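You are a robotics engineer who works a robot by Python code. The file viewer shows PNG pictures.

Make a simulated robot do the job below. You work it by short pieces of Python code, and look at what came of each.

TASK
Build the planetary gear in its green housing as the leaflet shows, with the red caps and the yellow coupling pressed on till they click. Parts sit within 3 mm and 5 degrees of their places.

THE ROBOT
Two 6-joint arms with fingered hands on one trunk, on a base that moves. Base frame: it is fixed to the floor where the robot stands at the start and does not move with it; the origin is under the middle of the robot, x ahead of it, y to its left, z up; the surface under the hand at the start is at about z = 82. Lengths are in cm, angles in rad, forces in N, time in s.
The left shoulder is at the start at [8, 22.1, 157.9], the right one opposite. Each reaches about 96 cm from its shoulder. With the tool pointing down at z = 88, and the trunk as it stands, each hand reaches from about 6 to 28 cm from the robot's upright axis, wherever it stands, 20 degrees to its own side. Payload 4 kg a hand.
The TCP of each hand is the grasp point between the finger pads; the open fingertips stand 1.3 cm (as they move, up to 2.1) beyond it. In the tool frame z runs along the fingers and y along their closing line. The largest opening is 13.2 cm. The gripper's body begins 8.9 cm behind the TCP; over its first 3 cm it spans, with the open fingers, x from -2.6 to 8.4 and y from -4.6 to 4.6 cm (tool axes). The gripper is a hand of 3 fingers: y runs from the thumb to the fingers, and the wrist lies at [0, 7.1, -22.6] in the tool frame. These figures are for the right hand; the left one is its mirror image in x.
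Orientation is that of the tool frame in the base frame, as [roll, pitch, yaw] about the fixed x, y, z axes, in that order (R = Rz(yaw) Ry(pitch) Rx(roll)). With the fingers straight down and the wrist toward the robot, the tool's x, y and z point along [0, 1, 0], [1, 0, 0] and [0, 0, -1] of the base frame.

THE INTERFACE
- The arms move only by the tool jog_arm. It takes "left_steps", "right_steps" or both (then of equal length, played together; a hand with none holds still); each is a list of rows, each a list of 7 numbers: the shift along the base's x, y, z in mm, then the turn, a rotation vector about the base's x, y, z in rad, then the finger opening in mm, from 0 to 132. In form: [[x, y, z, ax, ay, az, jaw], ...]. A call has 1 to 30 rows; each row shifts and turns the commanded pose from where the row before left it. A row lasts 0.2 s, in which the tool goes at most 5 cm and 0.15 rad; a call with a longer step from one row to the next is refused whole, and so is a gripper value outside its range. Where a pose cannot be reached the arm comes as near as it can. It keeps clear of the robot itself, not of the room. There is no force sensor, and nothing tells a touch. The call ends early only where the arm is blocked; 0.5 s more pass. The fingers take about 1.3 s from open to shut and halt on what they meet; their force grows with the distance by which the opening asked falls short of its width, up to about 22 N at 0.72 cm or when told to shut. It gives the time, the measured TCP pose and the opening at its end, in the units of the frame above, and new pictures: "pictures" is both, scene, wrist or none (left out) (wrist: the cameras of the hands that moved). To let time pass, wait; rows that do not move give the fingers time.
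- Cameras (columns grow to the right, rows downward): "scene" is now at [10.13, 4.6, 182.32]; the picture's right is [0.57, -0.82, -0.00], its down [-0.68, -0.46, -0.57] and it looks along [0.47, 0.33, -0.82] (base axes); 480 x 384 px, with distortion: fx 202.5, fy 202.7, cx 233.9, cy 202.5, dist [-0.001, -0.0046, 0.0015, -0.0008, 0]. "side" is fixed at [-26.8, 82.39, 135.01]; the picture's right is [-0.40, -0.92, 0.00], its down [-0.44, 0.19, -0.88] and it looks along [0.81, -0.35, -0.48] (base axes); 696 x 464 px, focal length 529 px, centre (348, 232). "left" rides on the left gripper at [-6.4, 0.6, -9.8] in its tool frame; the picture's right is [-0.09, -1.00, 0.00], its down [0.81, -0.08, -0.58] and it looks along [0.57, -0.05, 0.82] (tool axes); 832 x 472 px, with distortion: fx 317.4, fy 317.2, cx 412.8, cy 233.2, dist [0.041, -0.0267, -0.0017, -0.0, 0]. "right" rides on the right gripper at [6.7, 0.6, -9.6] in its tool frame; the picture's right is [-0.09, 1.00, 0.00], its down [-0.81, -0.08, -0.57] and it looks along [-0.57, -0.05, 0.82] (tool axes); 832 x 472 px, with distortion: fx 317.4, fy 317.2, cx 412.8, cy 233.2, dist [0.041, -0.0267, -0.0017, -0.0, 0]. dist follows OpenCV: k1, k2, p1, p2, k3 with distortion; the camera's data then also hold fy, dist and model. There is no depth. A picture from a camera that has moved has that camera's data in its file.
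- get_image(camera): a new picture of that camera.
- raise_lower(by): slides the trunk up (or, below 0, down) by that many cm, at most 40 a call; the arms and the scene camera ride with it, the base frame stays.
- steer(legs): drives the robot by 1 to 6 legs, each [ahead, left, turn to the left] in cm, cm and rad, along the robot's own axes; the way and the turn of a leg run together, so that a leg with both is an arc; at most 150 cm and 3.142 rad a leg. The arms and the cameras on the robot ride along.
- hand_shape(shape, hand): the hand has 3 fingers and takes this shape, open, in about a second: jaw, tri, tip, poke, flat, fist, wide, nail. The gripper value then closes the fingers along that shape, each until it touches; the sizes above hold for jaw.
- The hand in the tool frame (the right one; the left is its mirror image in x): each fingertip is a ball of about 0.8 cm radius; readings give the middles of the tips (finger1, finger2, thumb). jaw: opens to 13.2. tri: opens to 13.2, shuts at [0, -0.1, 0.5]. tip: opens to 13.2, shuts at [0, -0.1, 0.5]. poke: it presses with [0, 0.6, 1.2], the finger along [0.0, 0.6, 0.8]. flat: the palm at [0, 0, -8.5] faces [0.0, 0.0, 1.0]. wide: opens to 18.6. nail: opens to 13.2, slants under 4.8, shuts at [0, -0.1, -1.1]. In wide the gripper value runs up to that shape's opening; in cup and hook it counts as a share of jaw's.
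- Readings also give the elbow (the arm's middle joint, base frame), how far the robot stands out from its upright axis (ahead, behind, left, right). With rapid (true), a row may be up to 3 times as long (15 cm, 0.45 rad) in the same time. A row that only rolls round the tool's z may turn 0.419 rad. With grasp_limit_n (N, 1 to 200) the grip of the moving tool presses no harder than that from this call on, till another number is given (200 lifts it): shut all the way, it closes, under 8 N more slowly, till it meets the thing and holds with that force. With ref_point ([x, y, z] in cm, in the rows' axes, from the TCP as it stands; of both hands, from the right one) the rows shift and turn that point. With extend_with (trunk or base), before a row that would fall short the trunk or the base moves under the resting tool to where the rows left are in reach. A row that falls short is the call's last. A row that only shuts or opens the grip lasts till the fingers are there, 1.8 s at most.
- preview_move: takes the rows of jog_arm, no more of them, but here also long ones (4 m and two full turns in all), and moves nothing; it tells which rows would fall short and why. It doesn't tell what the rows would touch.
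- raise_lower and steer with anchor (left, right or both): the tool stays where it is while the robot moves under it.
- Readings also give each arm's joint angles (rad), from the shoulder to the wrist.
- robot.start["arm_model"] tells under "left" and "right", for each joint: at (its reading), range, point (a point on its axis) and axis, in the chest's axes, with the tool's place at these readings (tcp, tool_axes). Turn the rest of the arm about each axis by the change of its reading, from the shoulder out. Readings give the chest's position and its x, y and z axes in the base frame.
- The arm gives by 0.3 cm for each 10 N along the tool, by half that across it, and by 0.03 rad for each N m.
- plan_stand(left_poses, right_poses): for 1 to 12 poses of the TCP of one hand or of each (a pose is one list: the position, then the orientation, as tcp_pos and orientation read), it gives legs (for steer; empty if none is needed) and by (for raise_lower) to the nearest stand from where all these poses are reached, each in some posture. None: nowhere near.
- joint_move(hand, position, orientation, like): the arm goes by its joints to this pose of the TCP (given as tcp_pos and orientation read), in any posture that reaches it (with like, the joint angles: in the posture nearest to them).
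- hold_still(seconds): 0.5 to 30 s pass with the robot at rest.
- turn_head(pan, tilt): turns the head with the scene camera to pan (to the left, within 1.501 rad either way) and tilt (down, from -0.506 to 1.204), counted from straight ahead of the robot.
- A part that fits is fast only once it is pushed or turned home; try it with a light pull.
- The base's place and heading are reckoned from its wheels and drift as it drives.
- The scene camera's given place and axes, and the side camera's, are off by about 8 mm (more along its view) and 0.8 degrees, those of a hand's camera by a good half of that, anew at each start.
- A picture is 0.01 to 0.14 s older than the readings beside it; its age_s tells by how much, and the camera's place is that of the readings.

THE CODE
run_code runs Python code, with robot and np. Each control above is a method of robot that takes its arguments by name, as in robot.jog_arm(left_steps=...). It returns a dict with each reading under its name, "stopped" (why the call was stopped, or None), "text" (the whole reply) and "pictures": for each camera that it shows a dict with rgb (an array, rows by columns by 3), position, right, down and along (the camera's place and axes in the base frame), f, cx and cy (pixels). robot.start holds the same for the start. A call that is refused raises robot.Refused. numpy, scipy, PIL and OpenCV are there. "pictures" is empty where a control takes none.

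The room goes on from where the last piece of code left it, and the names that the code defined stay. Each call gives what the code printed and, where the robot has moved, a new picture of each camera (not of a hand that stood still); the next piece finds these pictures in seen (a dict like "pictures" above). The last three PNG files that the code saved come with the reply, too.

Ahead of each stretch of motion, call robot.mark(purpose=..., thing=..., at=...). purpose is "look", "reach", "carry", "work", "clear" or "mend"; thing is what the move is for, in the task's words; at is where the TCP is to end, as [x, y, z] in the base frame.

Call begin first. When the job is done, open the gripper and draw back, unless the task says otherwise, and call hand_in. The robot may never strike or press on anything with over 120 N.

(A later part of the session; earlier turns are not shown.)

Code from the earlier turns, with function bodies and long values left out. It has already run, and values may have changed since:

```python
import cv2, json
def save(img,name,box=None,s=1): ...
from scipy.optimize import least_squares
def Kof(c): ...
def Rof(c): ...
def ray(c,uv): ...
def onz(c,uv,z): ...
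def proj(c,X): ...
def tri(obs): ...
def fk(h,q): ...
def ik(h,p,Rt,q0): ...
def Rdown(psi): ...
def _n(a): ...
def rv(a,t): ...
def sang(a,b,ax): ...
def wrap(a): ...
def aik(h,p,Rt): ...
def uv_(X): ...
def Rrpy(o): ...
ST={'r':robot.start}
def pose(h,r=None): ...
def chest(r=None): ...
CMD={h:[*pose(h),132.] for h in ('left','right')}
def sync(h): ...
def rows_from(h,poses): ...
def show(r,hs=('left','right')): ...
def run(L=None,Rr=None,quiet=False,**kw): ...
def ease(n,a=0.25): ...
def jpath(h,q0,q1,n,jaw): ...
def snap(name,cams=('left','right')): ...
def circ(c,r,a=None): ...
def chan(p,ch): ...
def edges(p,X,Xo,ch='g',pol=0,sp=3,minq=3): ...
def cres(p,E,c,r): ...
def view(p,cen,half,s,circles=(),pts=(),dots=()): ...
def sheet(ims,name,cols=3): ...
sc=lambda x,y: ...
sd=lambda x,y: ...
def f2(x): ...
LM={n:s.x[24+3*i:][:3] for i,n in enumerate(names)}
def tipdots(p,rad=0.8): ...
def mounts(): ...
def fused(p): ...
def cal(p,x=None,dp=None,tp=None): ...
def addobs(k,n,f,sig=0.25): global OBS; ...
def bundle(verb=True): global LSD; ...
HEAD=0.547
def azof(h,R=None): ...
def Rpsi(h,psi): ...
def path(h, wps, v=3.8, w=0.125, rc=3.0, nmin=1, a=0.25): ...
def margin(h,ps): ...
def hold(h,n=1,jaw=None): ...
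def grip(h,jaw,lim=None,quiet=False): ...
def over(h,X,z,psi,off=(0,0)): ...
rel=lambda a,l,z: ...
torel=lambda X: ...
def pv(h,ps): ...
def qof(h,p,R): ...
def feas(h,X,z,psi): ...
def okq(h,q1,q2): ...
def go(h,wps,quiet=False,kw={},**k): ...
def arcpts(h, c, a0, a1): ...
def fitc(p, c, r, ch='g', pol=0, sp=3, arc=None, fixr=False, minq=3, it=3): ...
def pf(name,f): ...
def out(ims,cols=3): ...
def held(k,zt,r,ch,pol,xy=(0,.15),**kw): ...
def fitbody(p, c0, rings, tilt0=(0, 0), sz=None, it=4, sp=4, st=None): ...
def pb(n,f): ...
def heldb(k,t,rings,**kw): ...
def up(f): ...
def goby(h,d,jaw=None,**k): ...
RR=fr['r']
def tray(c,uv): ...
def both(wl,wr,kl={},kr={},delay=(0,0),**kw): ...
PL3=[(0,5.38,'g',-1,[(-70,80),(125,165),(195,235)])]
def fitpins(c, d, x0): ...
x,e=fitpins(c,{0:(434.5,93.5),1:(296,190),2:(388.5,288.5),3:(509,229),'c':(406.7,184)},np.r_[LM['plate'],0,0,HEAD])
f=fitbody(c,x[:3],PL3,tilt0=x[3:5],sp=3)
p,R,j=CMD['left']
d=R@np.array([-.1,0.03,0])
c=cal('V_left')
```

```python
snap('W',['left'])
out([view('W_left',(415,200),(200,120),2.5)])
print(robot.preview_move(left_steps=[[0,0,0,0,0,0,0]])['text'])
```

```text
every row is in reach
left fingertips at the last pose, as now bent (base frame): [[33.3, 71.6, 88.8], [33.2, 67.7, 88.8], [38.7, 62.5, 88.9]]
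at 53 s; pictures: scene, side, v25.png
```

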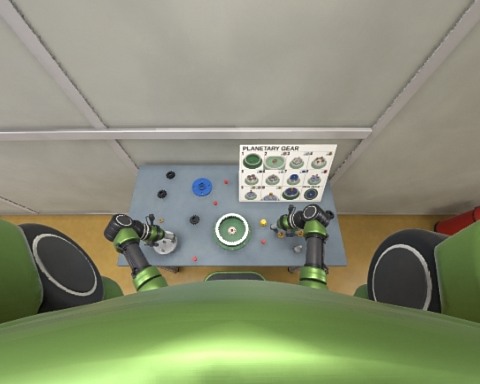

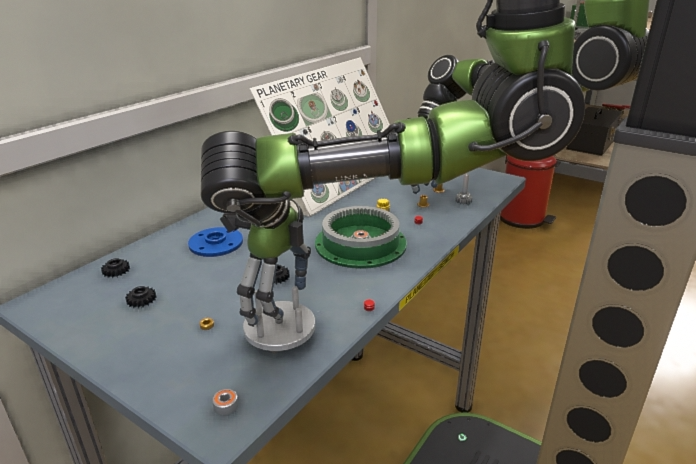

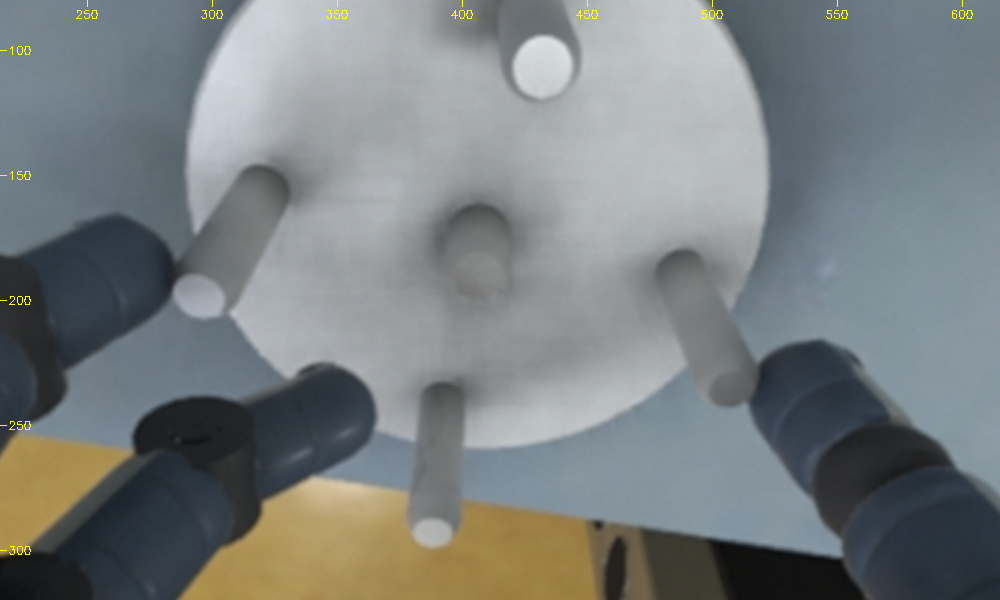

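```python
p,R,j=CMD['left']
robot.mark(purpose='mend',thing='carrier',at=list(p-[0,0,1.05]))
run(L=[(p+[0,0,-.7],R,0),(p+[0,0,-1.05],R,0)]+[(p+[0,0,-1.05],R,0)]*8)
print(ST['r']['left_fingertips'])
snap('X',['left'])
c=cal('X_left');out([view(c,(415,170),(230,170),3,dots=tipdots(c))])
```

```text
t 55.1 stopped None chest [26.81, 23.51, 155.99]
  left [35.78 66.61 88.15] err [ 0.21  0.04 -0.05] rot [-0.05 -0.18  0.01] w 6.08 q [0.677, -0.264, 0.0, 1.712, 0.595, -1.829, 1.04]
[[-1.25, 5.27, 0.57], [1.29, -0.11, 0.06], [-0.01, -4.96, 0.43]]
at 55 s; pictures: scene, left, side, v26.png
```

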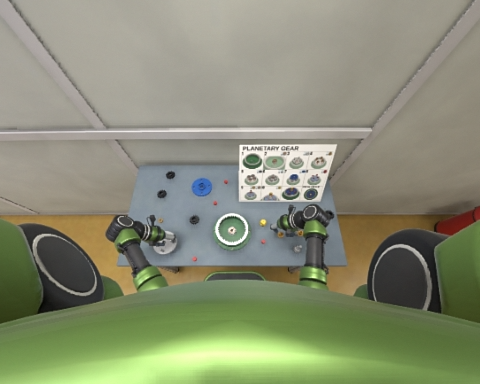

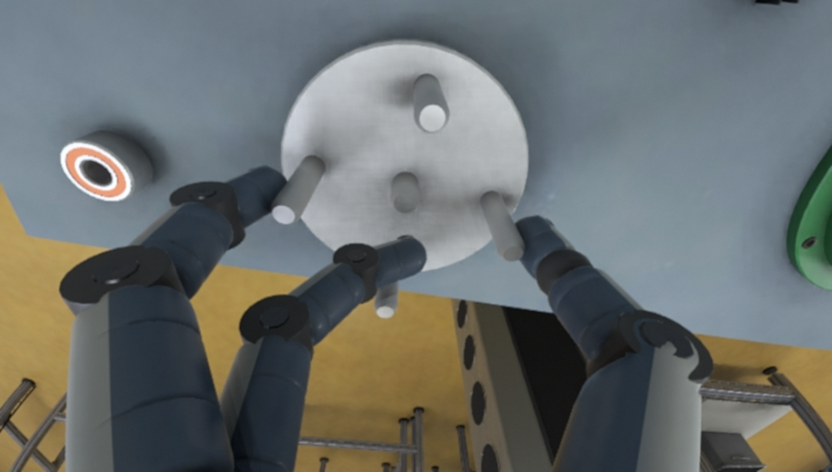

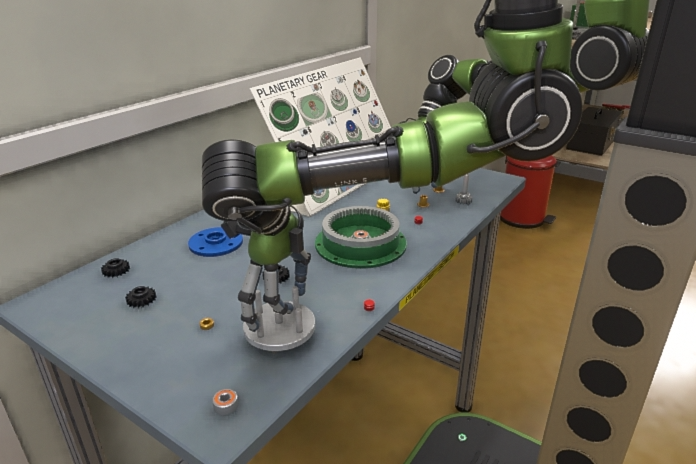

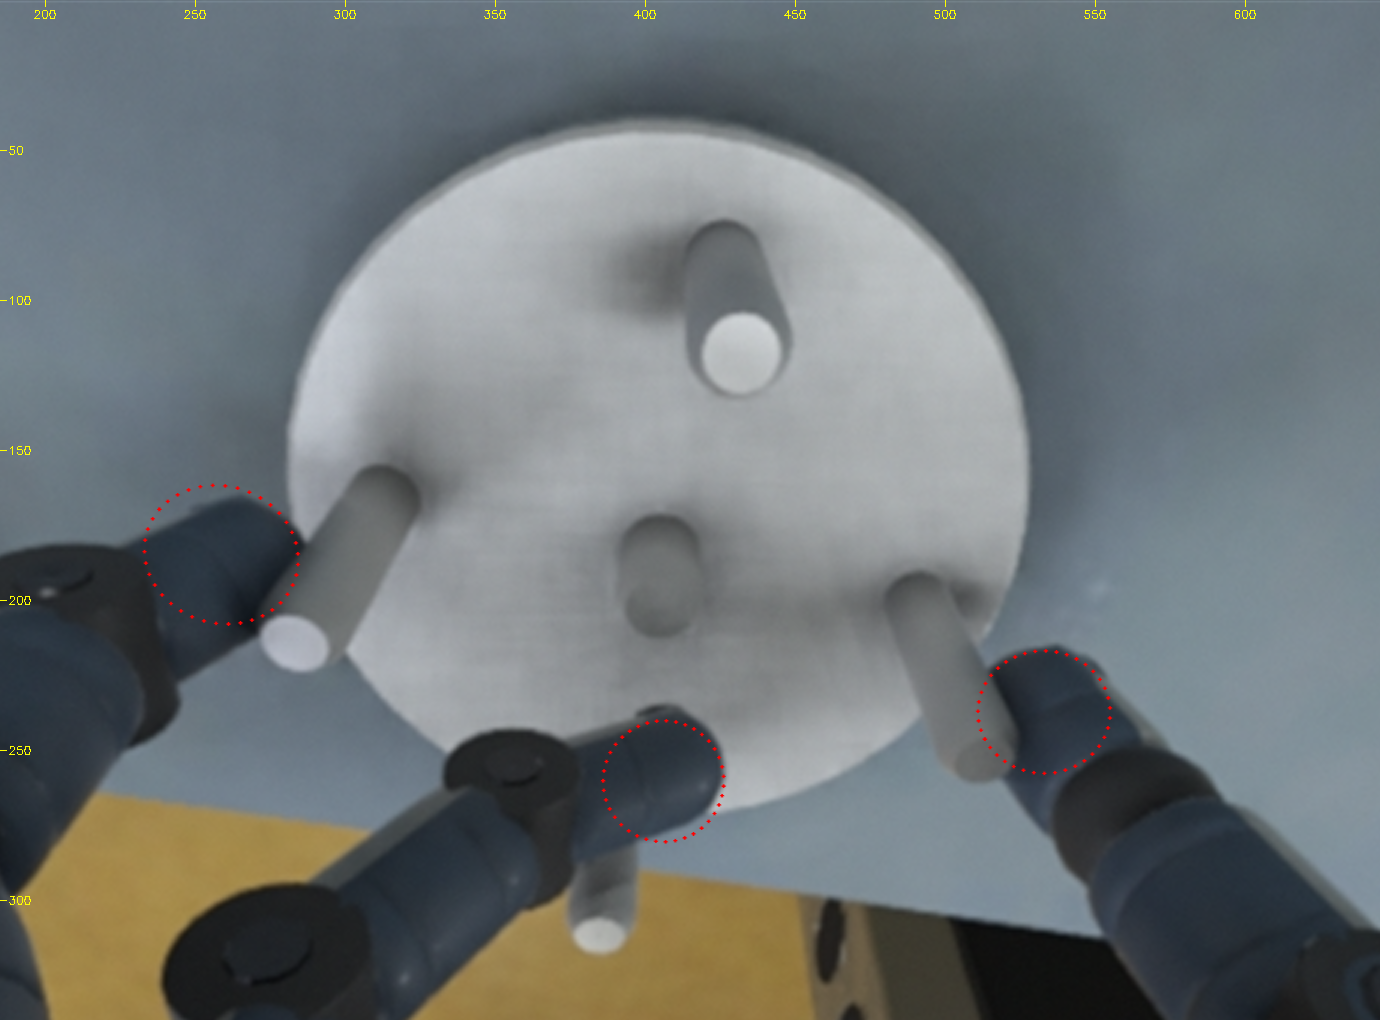

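```python
PL3=[(0,5.38,'g',-1,[(-70,70),(115,160),(200,245)])]
f=heldb('X_left',(-.5,0.1,3.3),PL3,sp=5);pb('X',f)
robot.mark(purpose='carry',thing='carrier',at=[57.3,43.3,88.9])
goby('left',[0,0,1.0],v=.4)
print(ST['r']['left_fingertips'])
snap('Y',['left'])
f=heldb('Y_left',f['t'],PL3,sp=6);pb('Y',f)
c=cal('Y_left');out([view(c,(415,170),(230,170),3,dots=[f['E']])])
```

```text
X c [36.008, 67.03, 84.933] tool [-0.425, 0.097, 3.24] tilt [0.2, -2.6] rms 0.53 n 52
t 56.1 stopped None chest [26.83, 23.51, 155.97]
  left [35.58 66.61 89.01] err [ 0.01  0.04 -0.19] rot [-0.12 -0.09  0.01] w 6.02 q [0.677, -0.269, 0.0, 1.744, 0.6, -1.848, 1.054]
[[-1.25, 5.34, 0.44], [1.29, -0.11, 0.06], [0.11, -4.83, 0.39]]
Y c [35.881, 67.039, 85.536] tool [-0.408, 0.085, 3.476] tilt [-0.5, -1.8] rms 0.53 n 44
at 56 s; pictures: scene, left, side, v27.png
```

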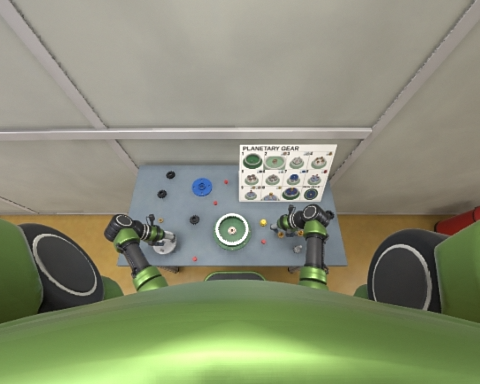

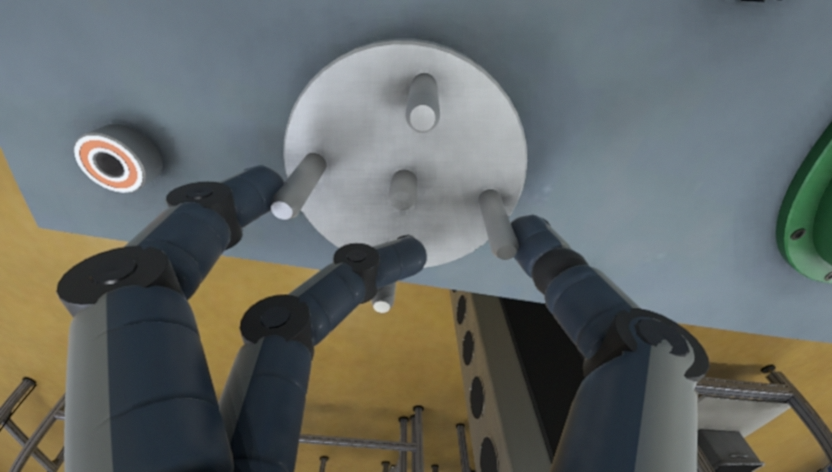

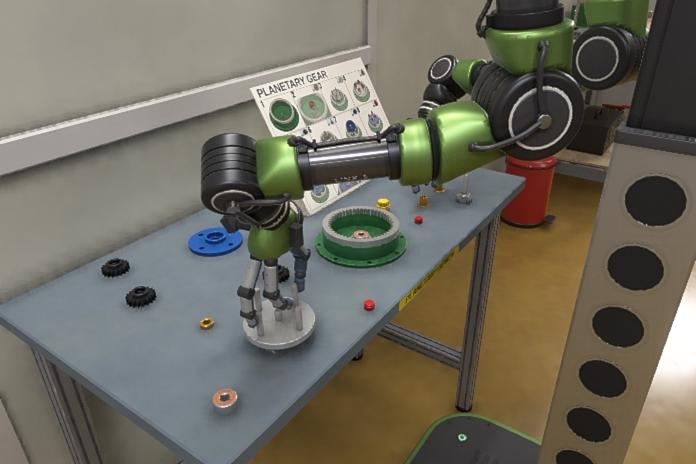

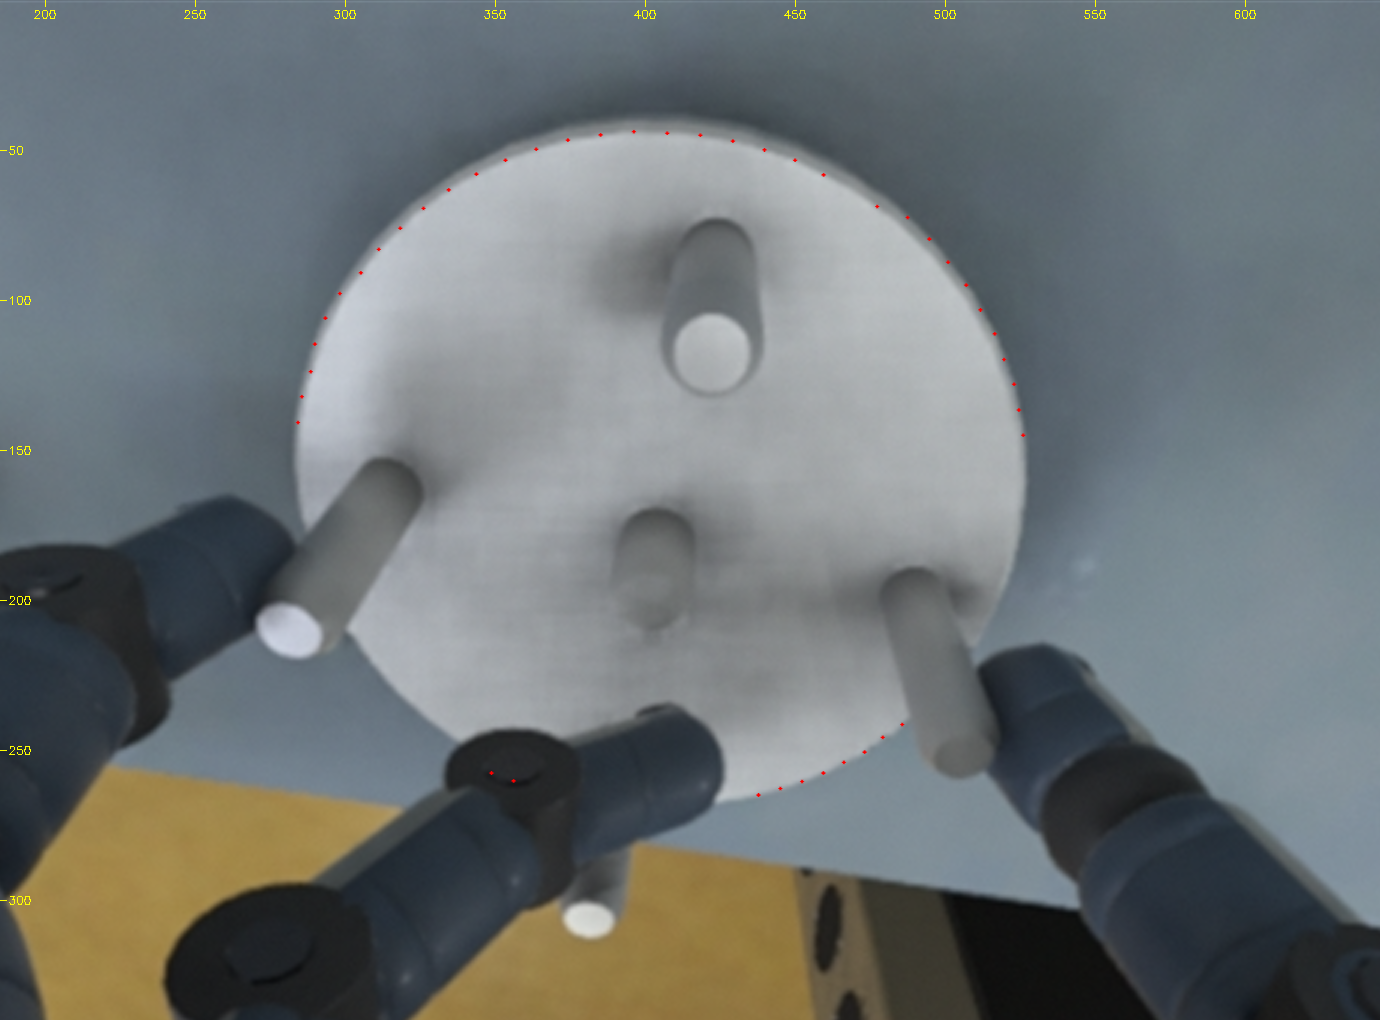

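```python
p,R,j=CMD['left']
run(L=[(p+[0,0,.08*(i+1)],R,j) for i in range(6)])
print(ST['r']['left_fingertips'])
snap('Z',['left'])
def carr(k,x0,skip=(),sp=4):
    c=cal(k) if isinstance(k,str) else k;x=np.array(x0,float)
    def T(x,l): return x[:3]+l@cv2.Rodrigues(np.r_[x[3:5],0.])[0].T
    d=c['position']-x[:3];a0=np.arctan2(d[1],d[0])
    def cen(x,i): return np.array([4*np.cos(x[5]+i*np.pi/2),4*np.sin(x[5]+i*np.pi/2),4.02])
    for it in range(4):
        s_=sp if it==0 else 1.5;ob=[]
        a=[a0+np.radians(np.linspace(u,v,int((v-u)/4))) for u,v in [(-70,70),(115,160),(200,245)]]
        E=np.vstack([edges(c,T(x,circ([0,0,0],5.36,b)),T(x,circ([0,0,0],5.6,b)),'g',-1,s_) for b in a]);ob.append((None,5.36,E))
        for i in range(4):
            if i in skip: continue
            b=np.linspace(0,2*np.pi,24,endpoint=False);E=edges(c,T(x,circ(cen(x,i),.345,b)),T(x,circ(cen(x,i),.4,b)),'g',-1,s_,minq=2)
            if len(E): ob.append((i,.345,E))
        ob=[(i,r,E,ray(c,E)) for i,r,E in ob]
        def res(x):
            o=[];Rm=cv2.Rodrigues(np.r_[x[3:5],0.])[0];o_=Rm.T@(c['position']-x[:3])
            for i,r,E,D in ob:
                l=np.zeros(3) if i is None else cen(x,i);Dl=D@Rm;X=o_+Dl*((l[2]-o_[2])/Dl[:,2])[:,None]-l;b=np.arctan2(X[:,1],X[:,0])
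                u=proj(c,T(x,circ(l,r,b)));t=proj(c,T(x,circ(l,r,b+1e-3)))-u;t/=np.linalg.norm(t,axis=1)[:,None];o.append((E-u)[:,0]*t[:,1]-(E-u)[:,1]*t[:,0])
            return np.concatenate(o)
        x=least_squares(res,x,loss='soft_l1',f_scale=.5).x
    f=dict(x=x,c=x[:3],tilt=x[3:5],E=np.vstack([o[2] for o in ob]),rms=float(np.median(abs(res(x)))*1.48),yaw=x[5])
    f['t']=c['Rt'].T@(x[:3]-c['tcp']);f['tt']=np.degrees(c['Rt'].T@np.r_[x[3:5],0])[:2];f['pins']=np.array([c['Rt'].T@(T(x,cen(x,i))-c['tcp']) for i in range(4)])
    return f
ims=[]
for k,d in (('X_left',{0:(432,118),1:(283,214),2:(385,312),3:(509,253)}),('Y_left',{0:(422.5,117.5),1:(281.5,210),2:(381,306),3:(504,251)}),('Z_left',{0:(422.5,117.5),1:(281.5,210),2:(381,306),3:(504,251)})):
    c=cal(k);x,e=fitpins(c,d,np.r_[c['tcp']+c['Rt']@[-.45,.1,3.4],0,0,HEAD]);f=carr(k,x);pb(k,f);print(f['pins'][[1,3]].round(2).tolist());ims.append(view(c,(405,175),(140,150),1.8,dots=[f['E']]))
out(ims)
```

```text
t 57.5 stopped None chest [26.85, 23.51, 155.97]
  left [35.5  66.61 89.49] err [-0.07  0.04 -0.19] rot [-0.31 -0.02  0.07] w 6.06 q [0.681, -0.271, 0.0, 1.754, 0.602, -1.861, 1.059]
[[-1.25, 5.34, 0.44], [1.29, -0.11, 0.06], [0.11, -4.83, 0.39]]
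X_left c [35.995, 67.06, 84.841] tool [-0.433, 0.129, 3.331] tilt [0.1, 0.4] rms 0.52 n 126
[[-0.93, 4.1, -0.69], [-0.01, -3.85, -0.69]]
Y_left c [35.83, 67.096, 85.401] tool [-0.403, 0.162, 3.611] tilt [2.6, -0.3] rms 0.51 n 125
[[-0.8, 4.31, -0.24], [0.03, -3.64, -0.57]]
Z_left c [35.805, 67.093, 85.823] tool [-0.387, 0.142, 3.657] tilt [2.9, -0.2] rms 0.53 n 125
[[-0.77, 4.3, -0.18], [0.04, -3.65, -0.54]]
at 57 s; pictures: scene, left, side, v28.png
```

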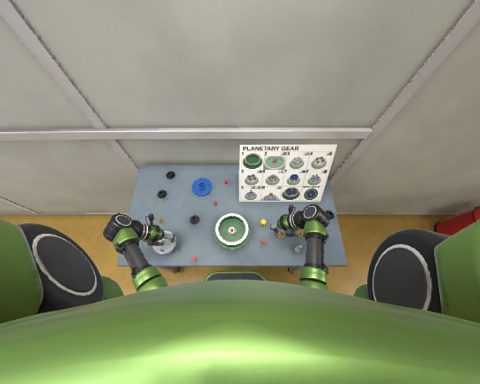

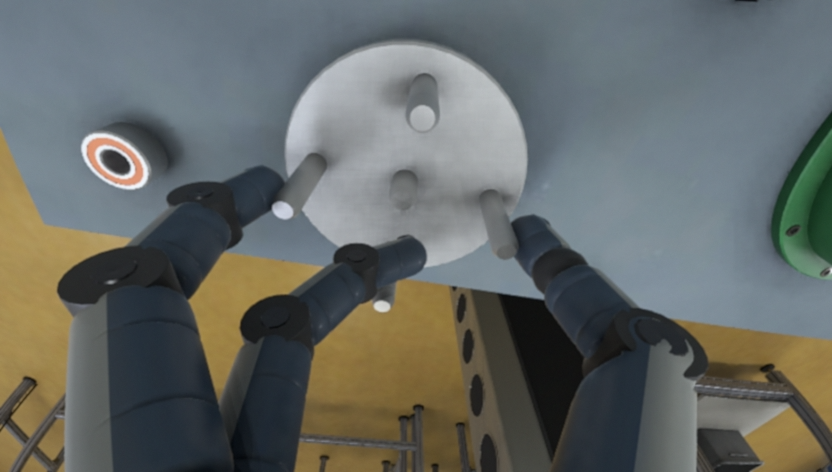

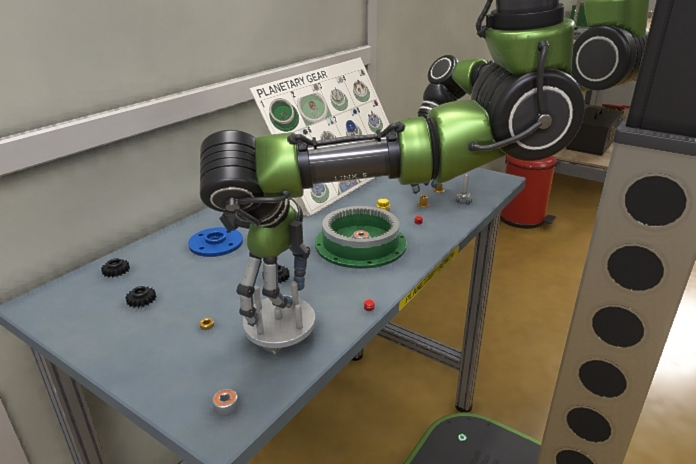

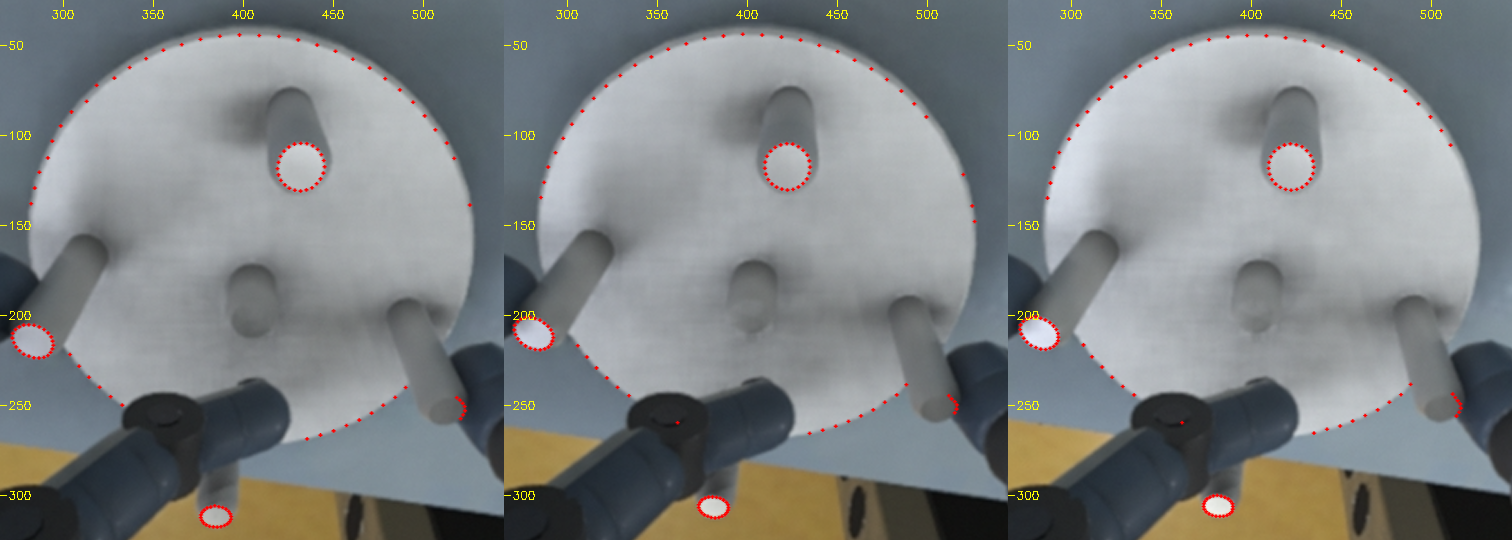

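```python
p,R,j=CMD['left']
robot.mark(purpose='mend',thing='carrier',at=list(p-[0,0,2.0]))
run(L=[(p+[0,0,-.4],R,0),(p+[0,0,-.8],R,0),(p+[0,0,-1.15],R,0)],quiet=True)
p=CMD['left'][0];d=R@np.array([.12,0.0,0])
run(L=[(p,R,0),(p,R,0),(p+d*.3+[0,0,-.25],R,0),(p+d*.7+[0,0,-.55],R,0),(p+d+[0,0,-.8],R,0)],grasp_limit_n=1.5)
print(ST['r']['left_fingertips'])
snap('a',['left'])
c=cal('a_left');out([view(c,(405,185),(200,160),3)])
```

```text
t 59.8 stopped None chest [26.81, 23.47, 155.97]
  left [35.47 66.5  87.88] err [-0.01  0.    0.15] rot [-0.12 -0.09 -0.05] w 6.32 q [0.679, -0.265, 0.0, 1.703, 0.592, -1.819, 1.031]
[[-1.25, 5.34, 0.44], [1.22, 0.61, 0.39], [-0.05, -5.06, 0.4]]
at 60 s; pictures: scene, left, side, v29.png
```

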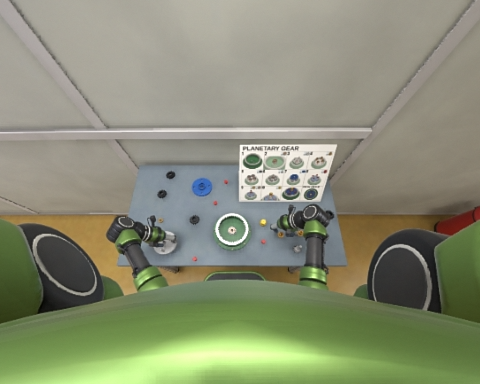

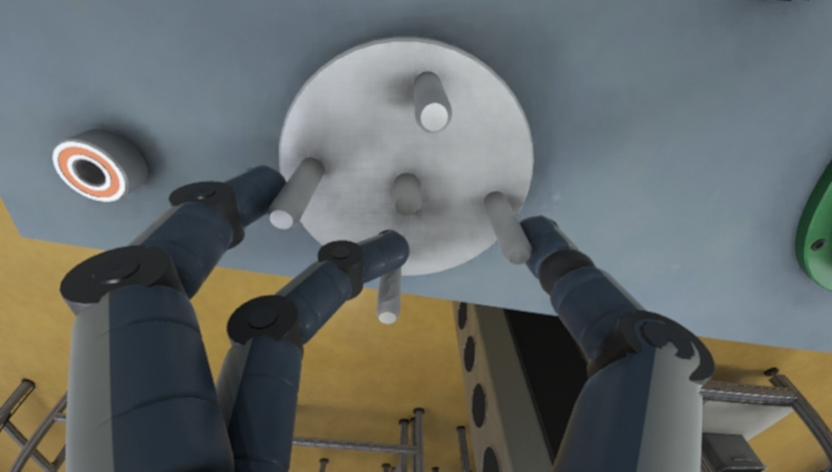

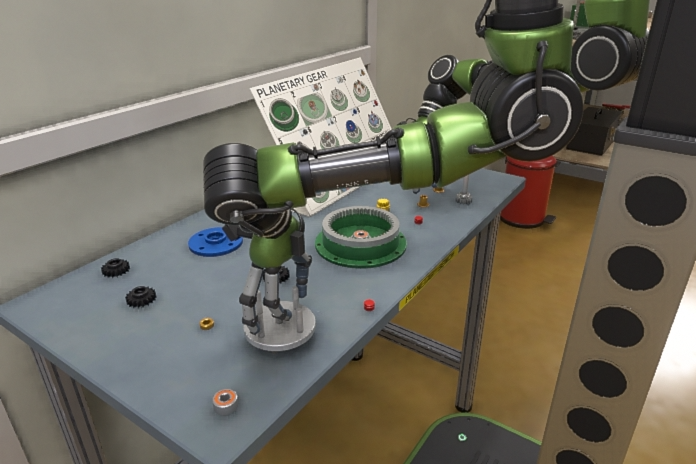

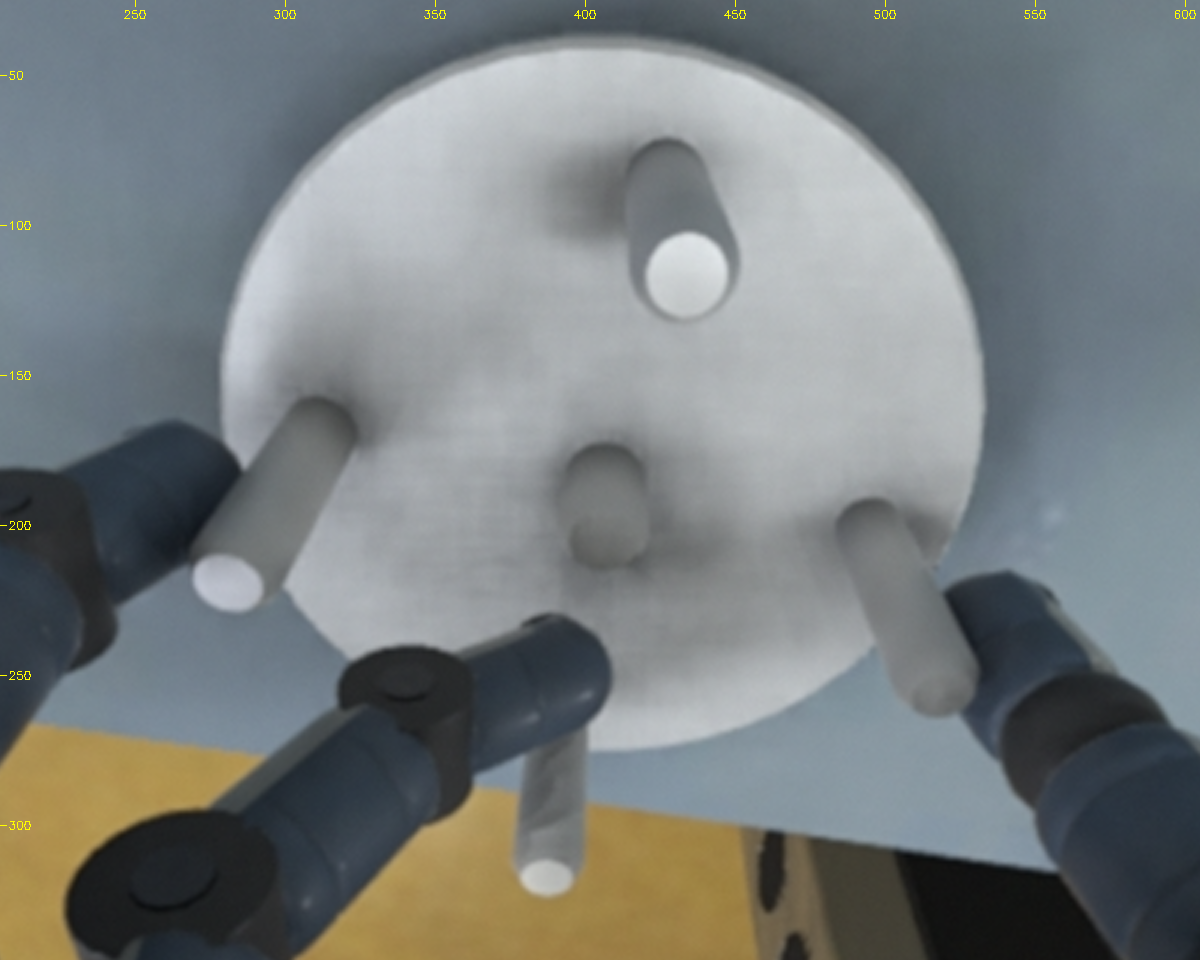

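```python
x,e=fitpins(c,{0:(434,116.5),1:(281,219.5),2:(387,317.5),3:(518,256)},np.r_[c['tcp']+c['Rt']@[-.45,.1,3.],0,0,HEAD]);f=carr('a_left',x);pb('a',f);print(f['pins'][[1,3]].round(2).tolist())
p,R,j=CMD['left']
run(L=[(p+[0,0,-.1],R,0)]*5,grasp_limit_n=200)
print(ST['r']['left_fingertips'])
robot.mark(purpose='carry',thing='carrier',at=[57.3,43.3,88.4])
goby('left',[0,0,1.3],v=.35)
print(ST['r']['left_fingertips'])
snap('b',['left'])
def follow(f,k):
    c=cal(k);x=f['x'].copy();x[:3]=c['tcp']+c['Rt']@f['t'];x[3:5]=(c['Rt']@np.r_[np.radians(f['tt']),0])[:2]
    x[5]=np.arctan2(*(c['Rt']@(f['pins'][0]-f['pins'][2]))[1::-1]);return carr(k,x,sp=6)
f=follow(f,'b_left');pb('b',f);print(f['pins'][[1,3]].round(2).tolist())
out([view('b_left',(405,185),(200,160),2.5,dots=[f['E']])])
```

```text
a c [36.024, 67.016, 85.024] tool [-0.65, 0.056, 2.877] tilt [0.1, -0.3] rms 0.33 n 132
[[-1.03, 4.04, -1.14], [-0.24, -3.92, -1.14]]
t 60.9 stopped None chest [26.86, 23.52, 155.94]
  left [35.48 66.37 87.76] err [ 0.   -0.13  0.13] rot [-0.12 -0.09 -0.05] w 5.62 q [0.677, -0.267, 0.0, 1.702, 0.593, -1.815, 1.031]
[[-1.25, 5.34, 0.44], [1.21, -0.9, -0.19], [-0.03, -4.73, 0.3]]
t 62.2 stopped None chest [26.89, 23.58, 156.01]
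  left [35.57 66.38 88.77] err [ 0.09 -0.12 -0.16] rot [-0.69 -0.1   0.01] w 5.61 q [0.681, -0.269, 0.0, 1.73, 0.6, -1.847, 1.047]
[[-1.25, 5.34, 0.44], [1.21, -0.9, -0.19], [-0.03, -4.73, 0.3]]
b c [36.021, 67.083, 85.864] tool [-0.712, 0.252, 2.885] tilt [1.6, 0.2] rms 0.32 n 130
[[-1.13, 4.3, -1.07], [-0.29, -3.65, -1.2]]
at 62 s; pictures: scene, left, side, v30.png
```

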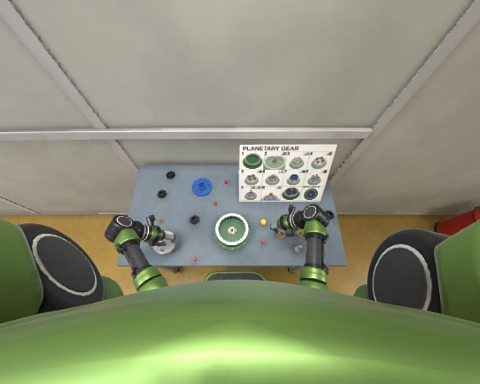

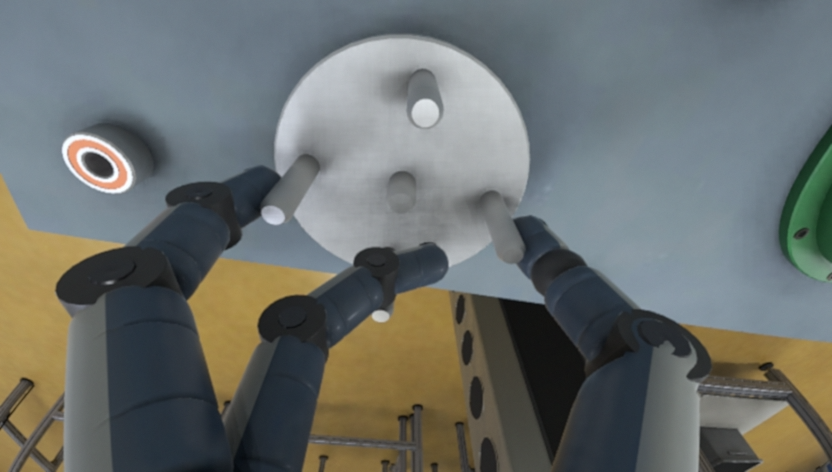

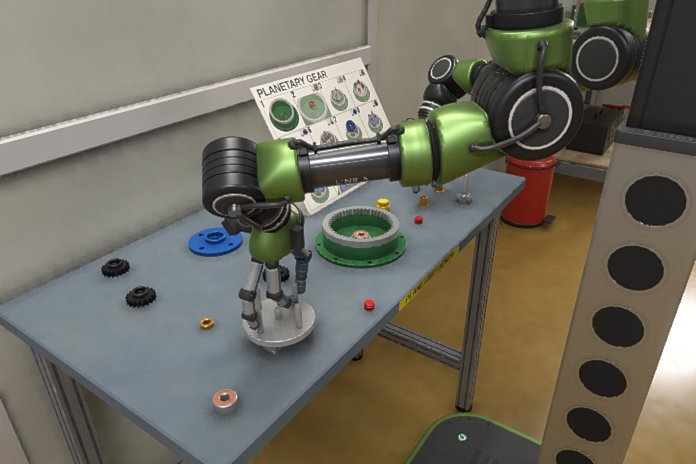

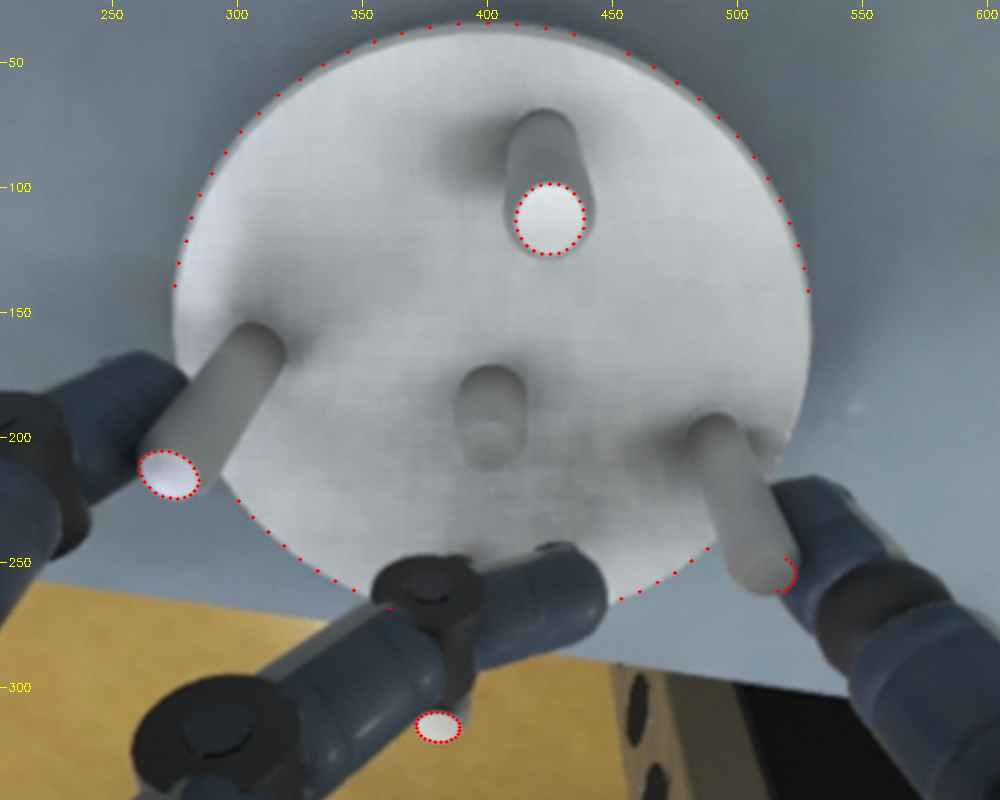

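```python
p=CMD['left'][0];offc=f['t'][:2]
go('left',[(np.r_[p[:2],93.4],None,None),(over('left',LM['bear1'],93.4,100,offc),100,None),(over('left',LM['bear1'],91.6,100,offc),100,None)],v=2.6,rc=1.5,a=.35)
print(ST['r']['left_fingertips'])
snap('c',['left','right'])
f=follow(f,'c_left');pb('c',f);print(f['pins'][[1,3]].round(2).tolist())
out([view('c_left',(405,185),(260,185),2.6,[(LM['ring'],RR)],dots=[f['E']]),view('c_right',(70,290),(90,120),4)],2)
```

```text
t 66.2 stopped None chest [26.91, 23.6, 156.01]
  left [56.67 42.91 91.49] err [-0.06  0.07 -0.11] rot [-0.47  0.05 -0.17] w 5.48 q [-0.489, -0.209, 0.0, 1.766, 0.593, -1.155, 2.096]
[[-1.22, 5.65, 0.41], [1.21, -0.9, -0.19], [0.02, -4.48, 0.27]]
c c [56.912, 43.769, 88.582] tool [-0.677, 0.485, 2.95] tilt [0.1, 1.9] rms 0.77 n 88
[[-1.14, 4.46, -1.07], [-0.44, -3.51, -1.07]]
at 66 s; pictures: scene, left, side
```

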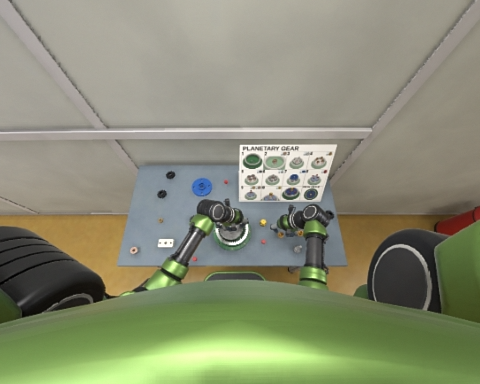

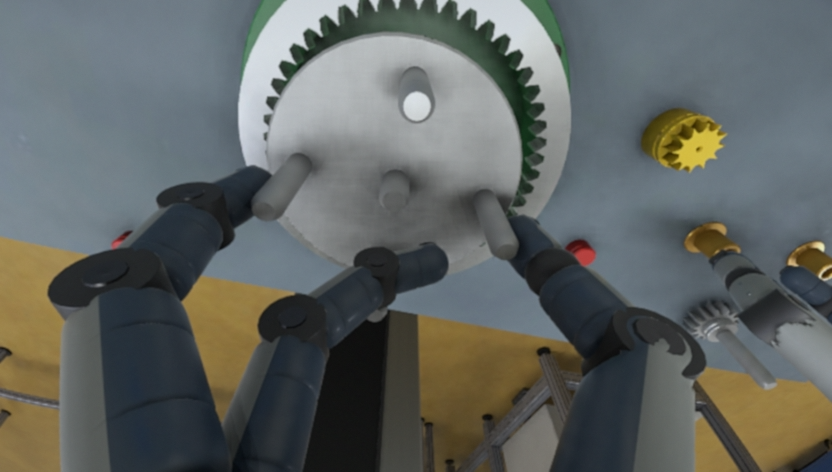

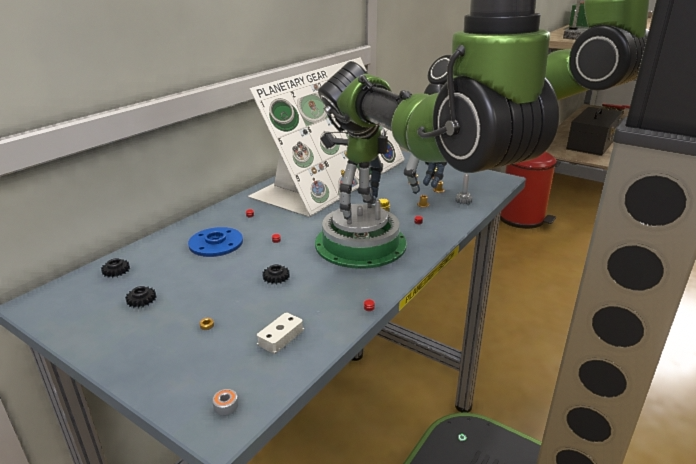

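```python
c=cal('c_left')
out([view('c_left',(405,165),(190,165),4,[(LM['ring'],RR)],dots=[f['E']])]);out([view('c_right',(90,290),(90,120),4)])
```

```text
at 66 s; pictures: v32.png, v33.png
```

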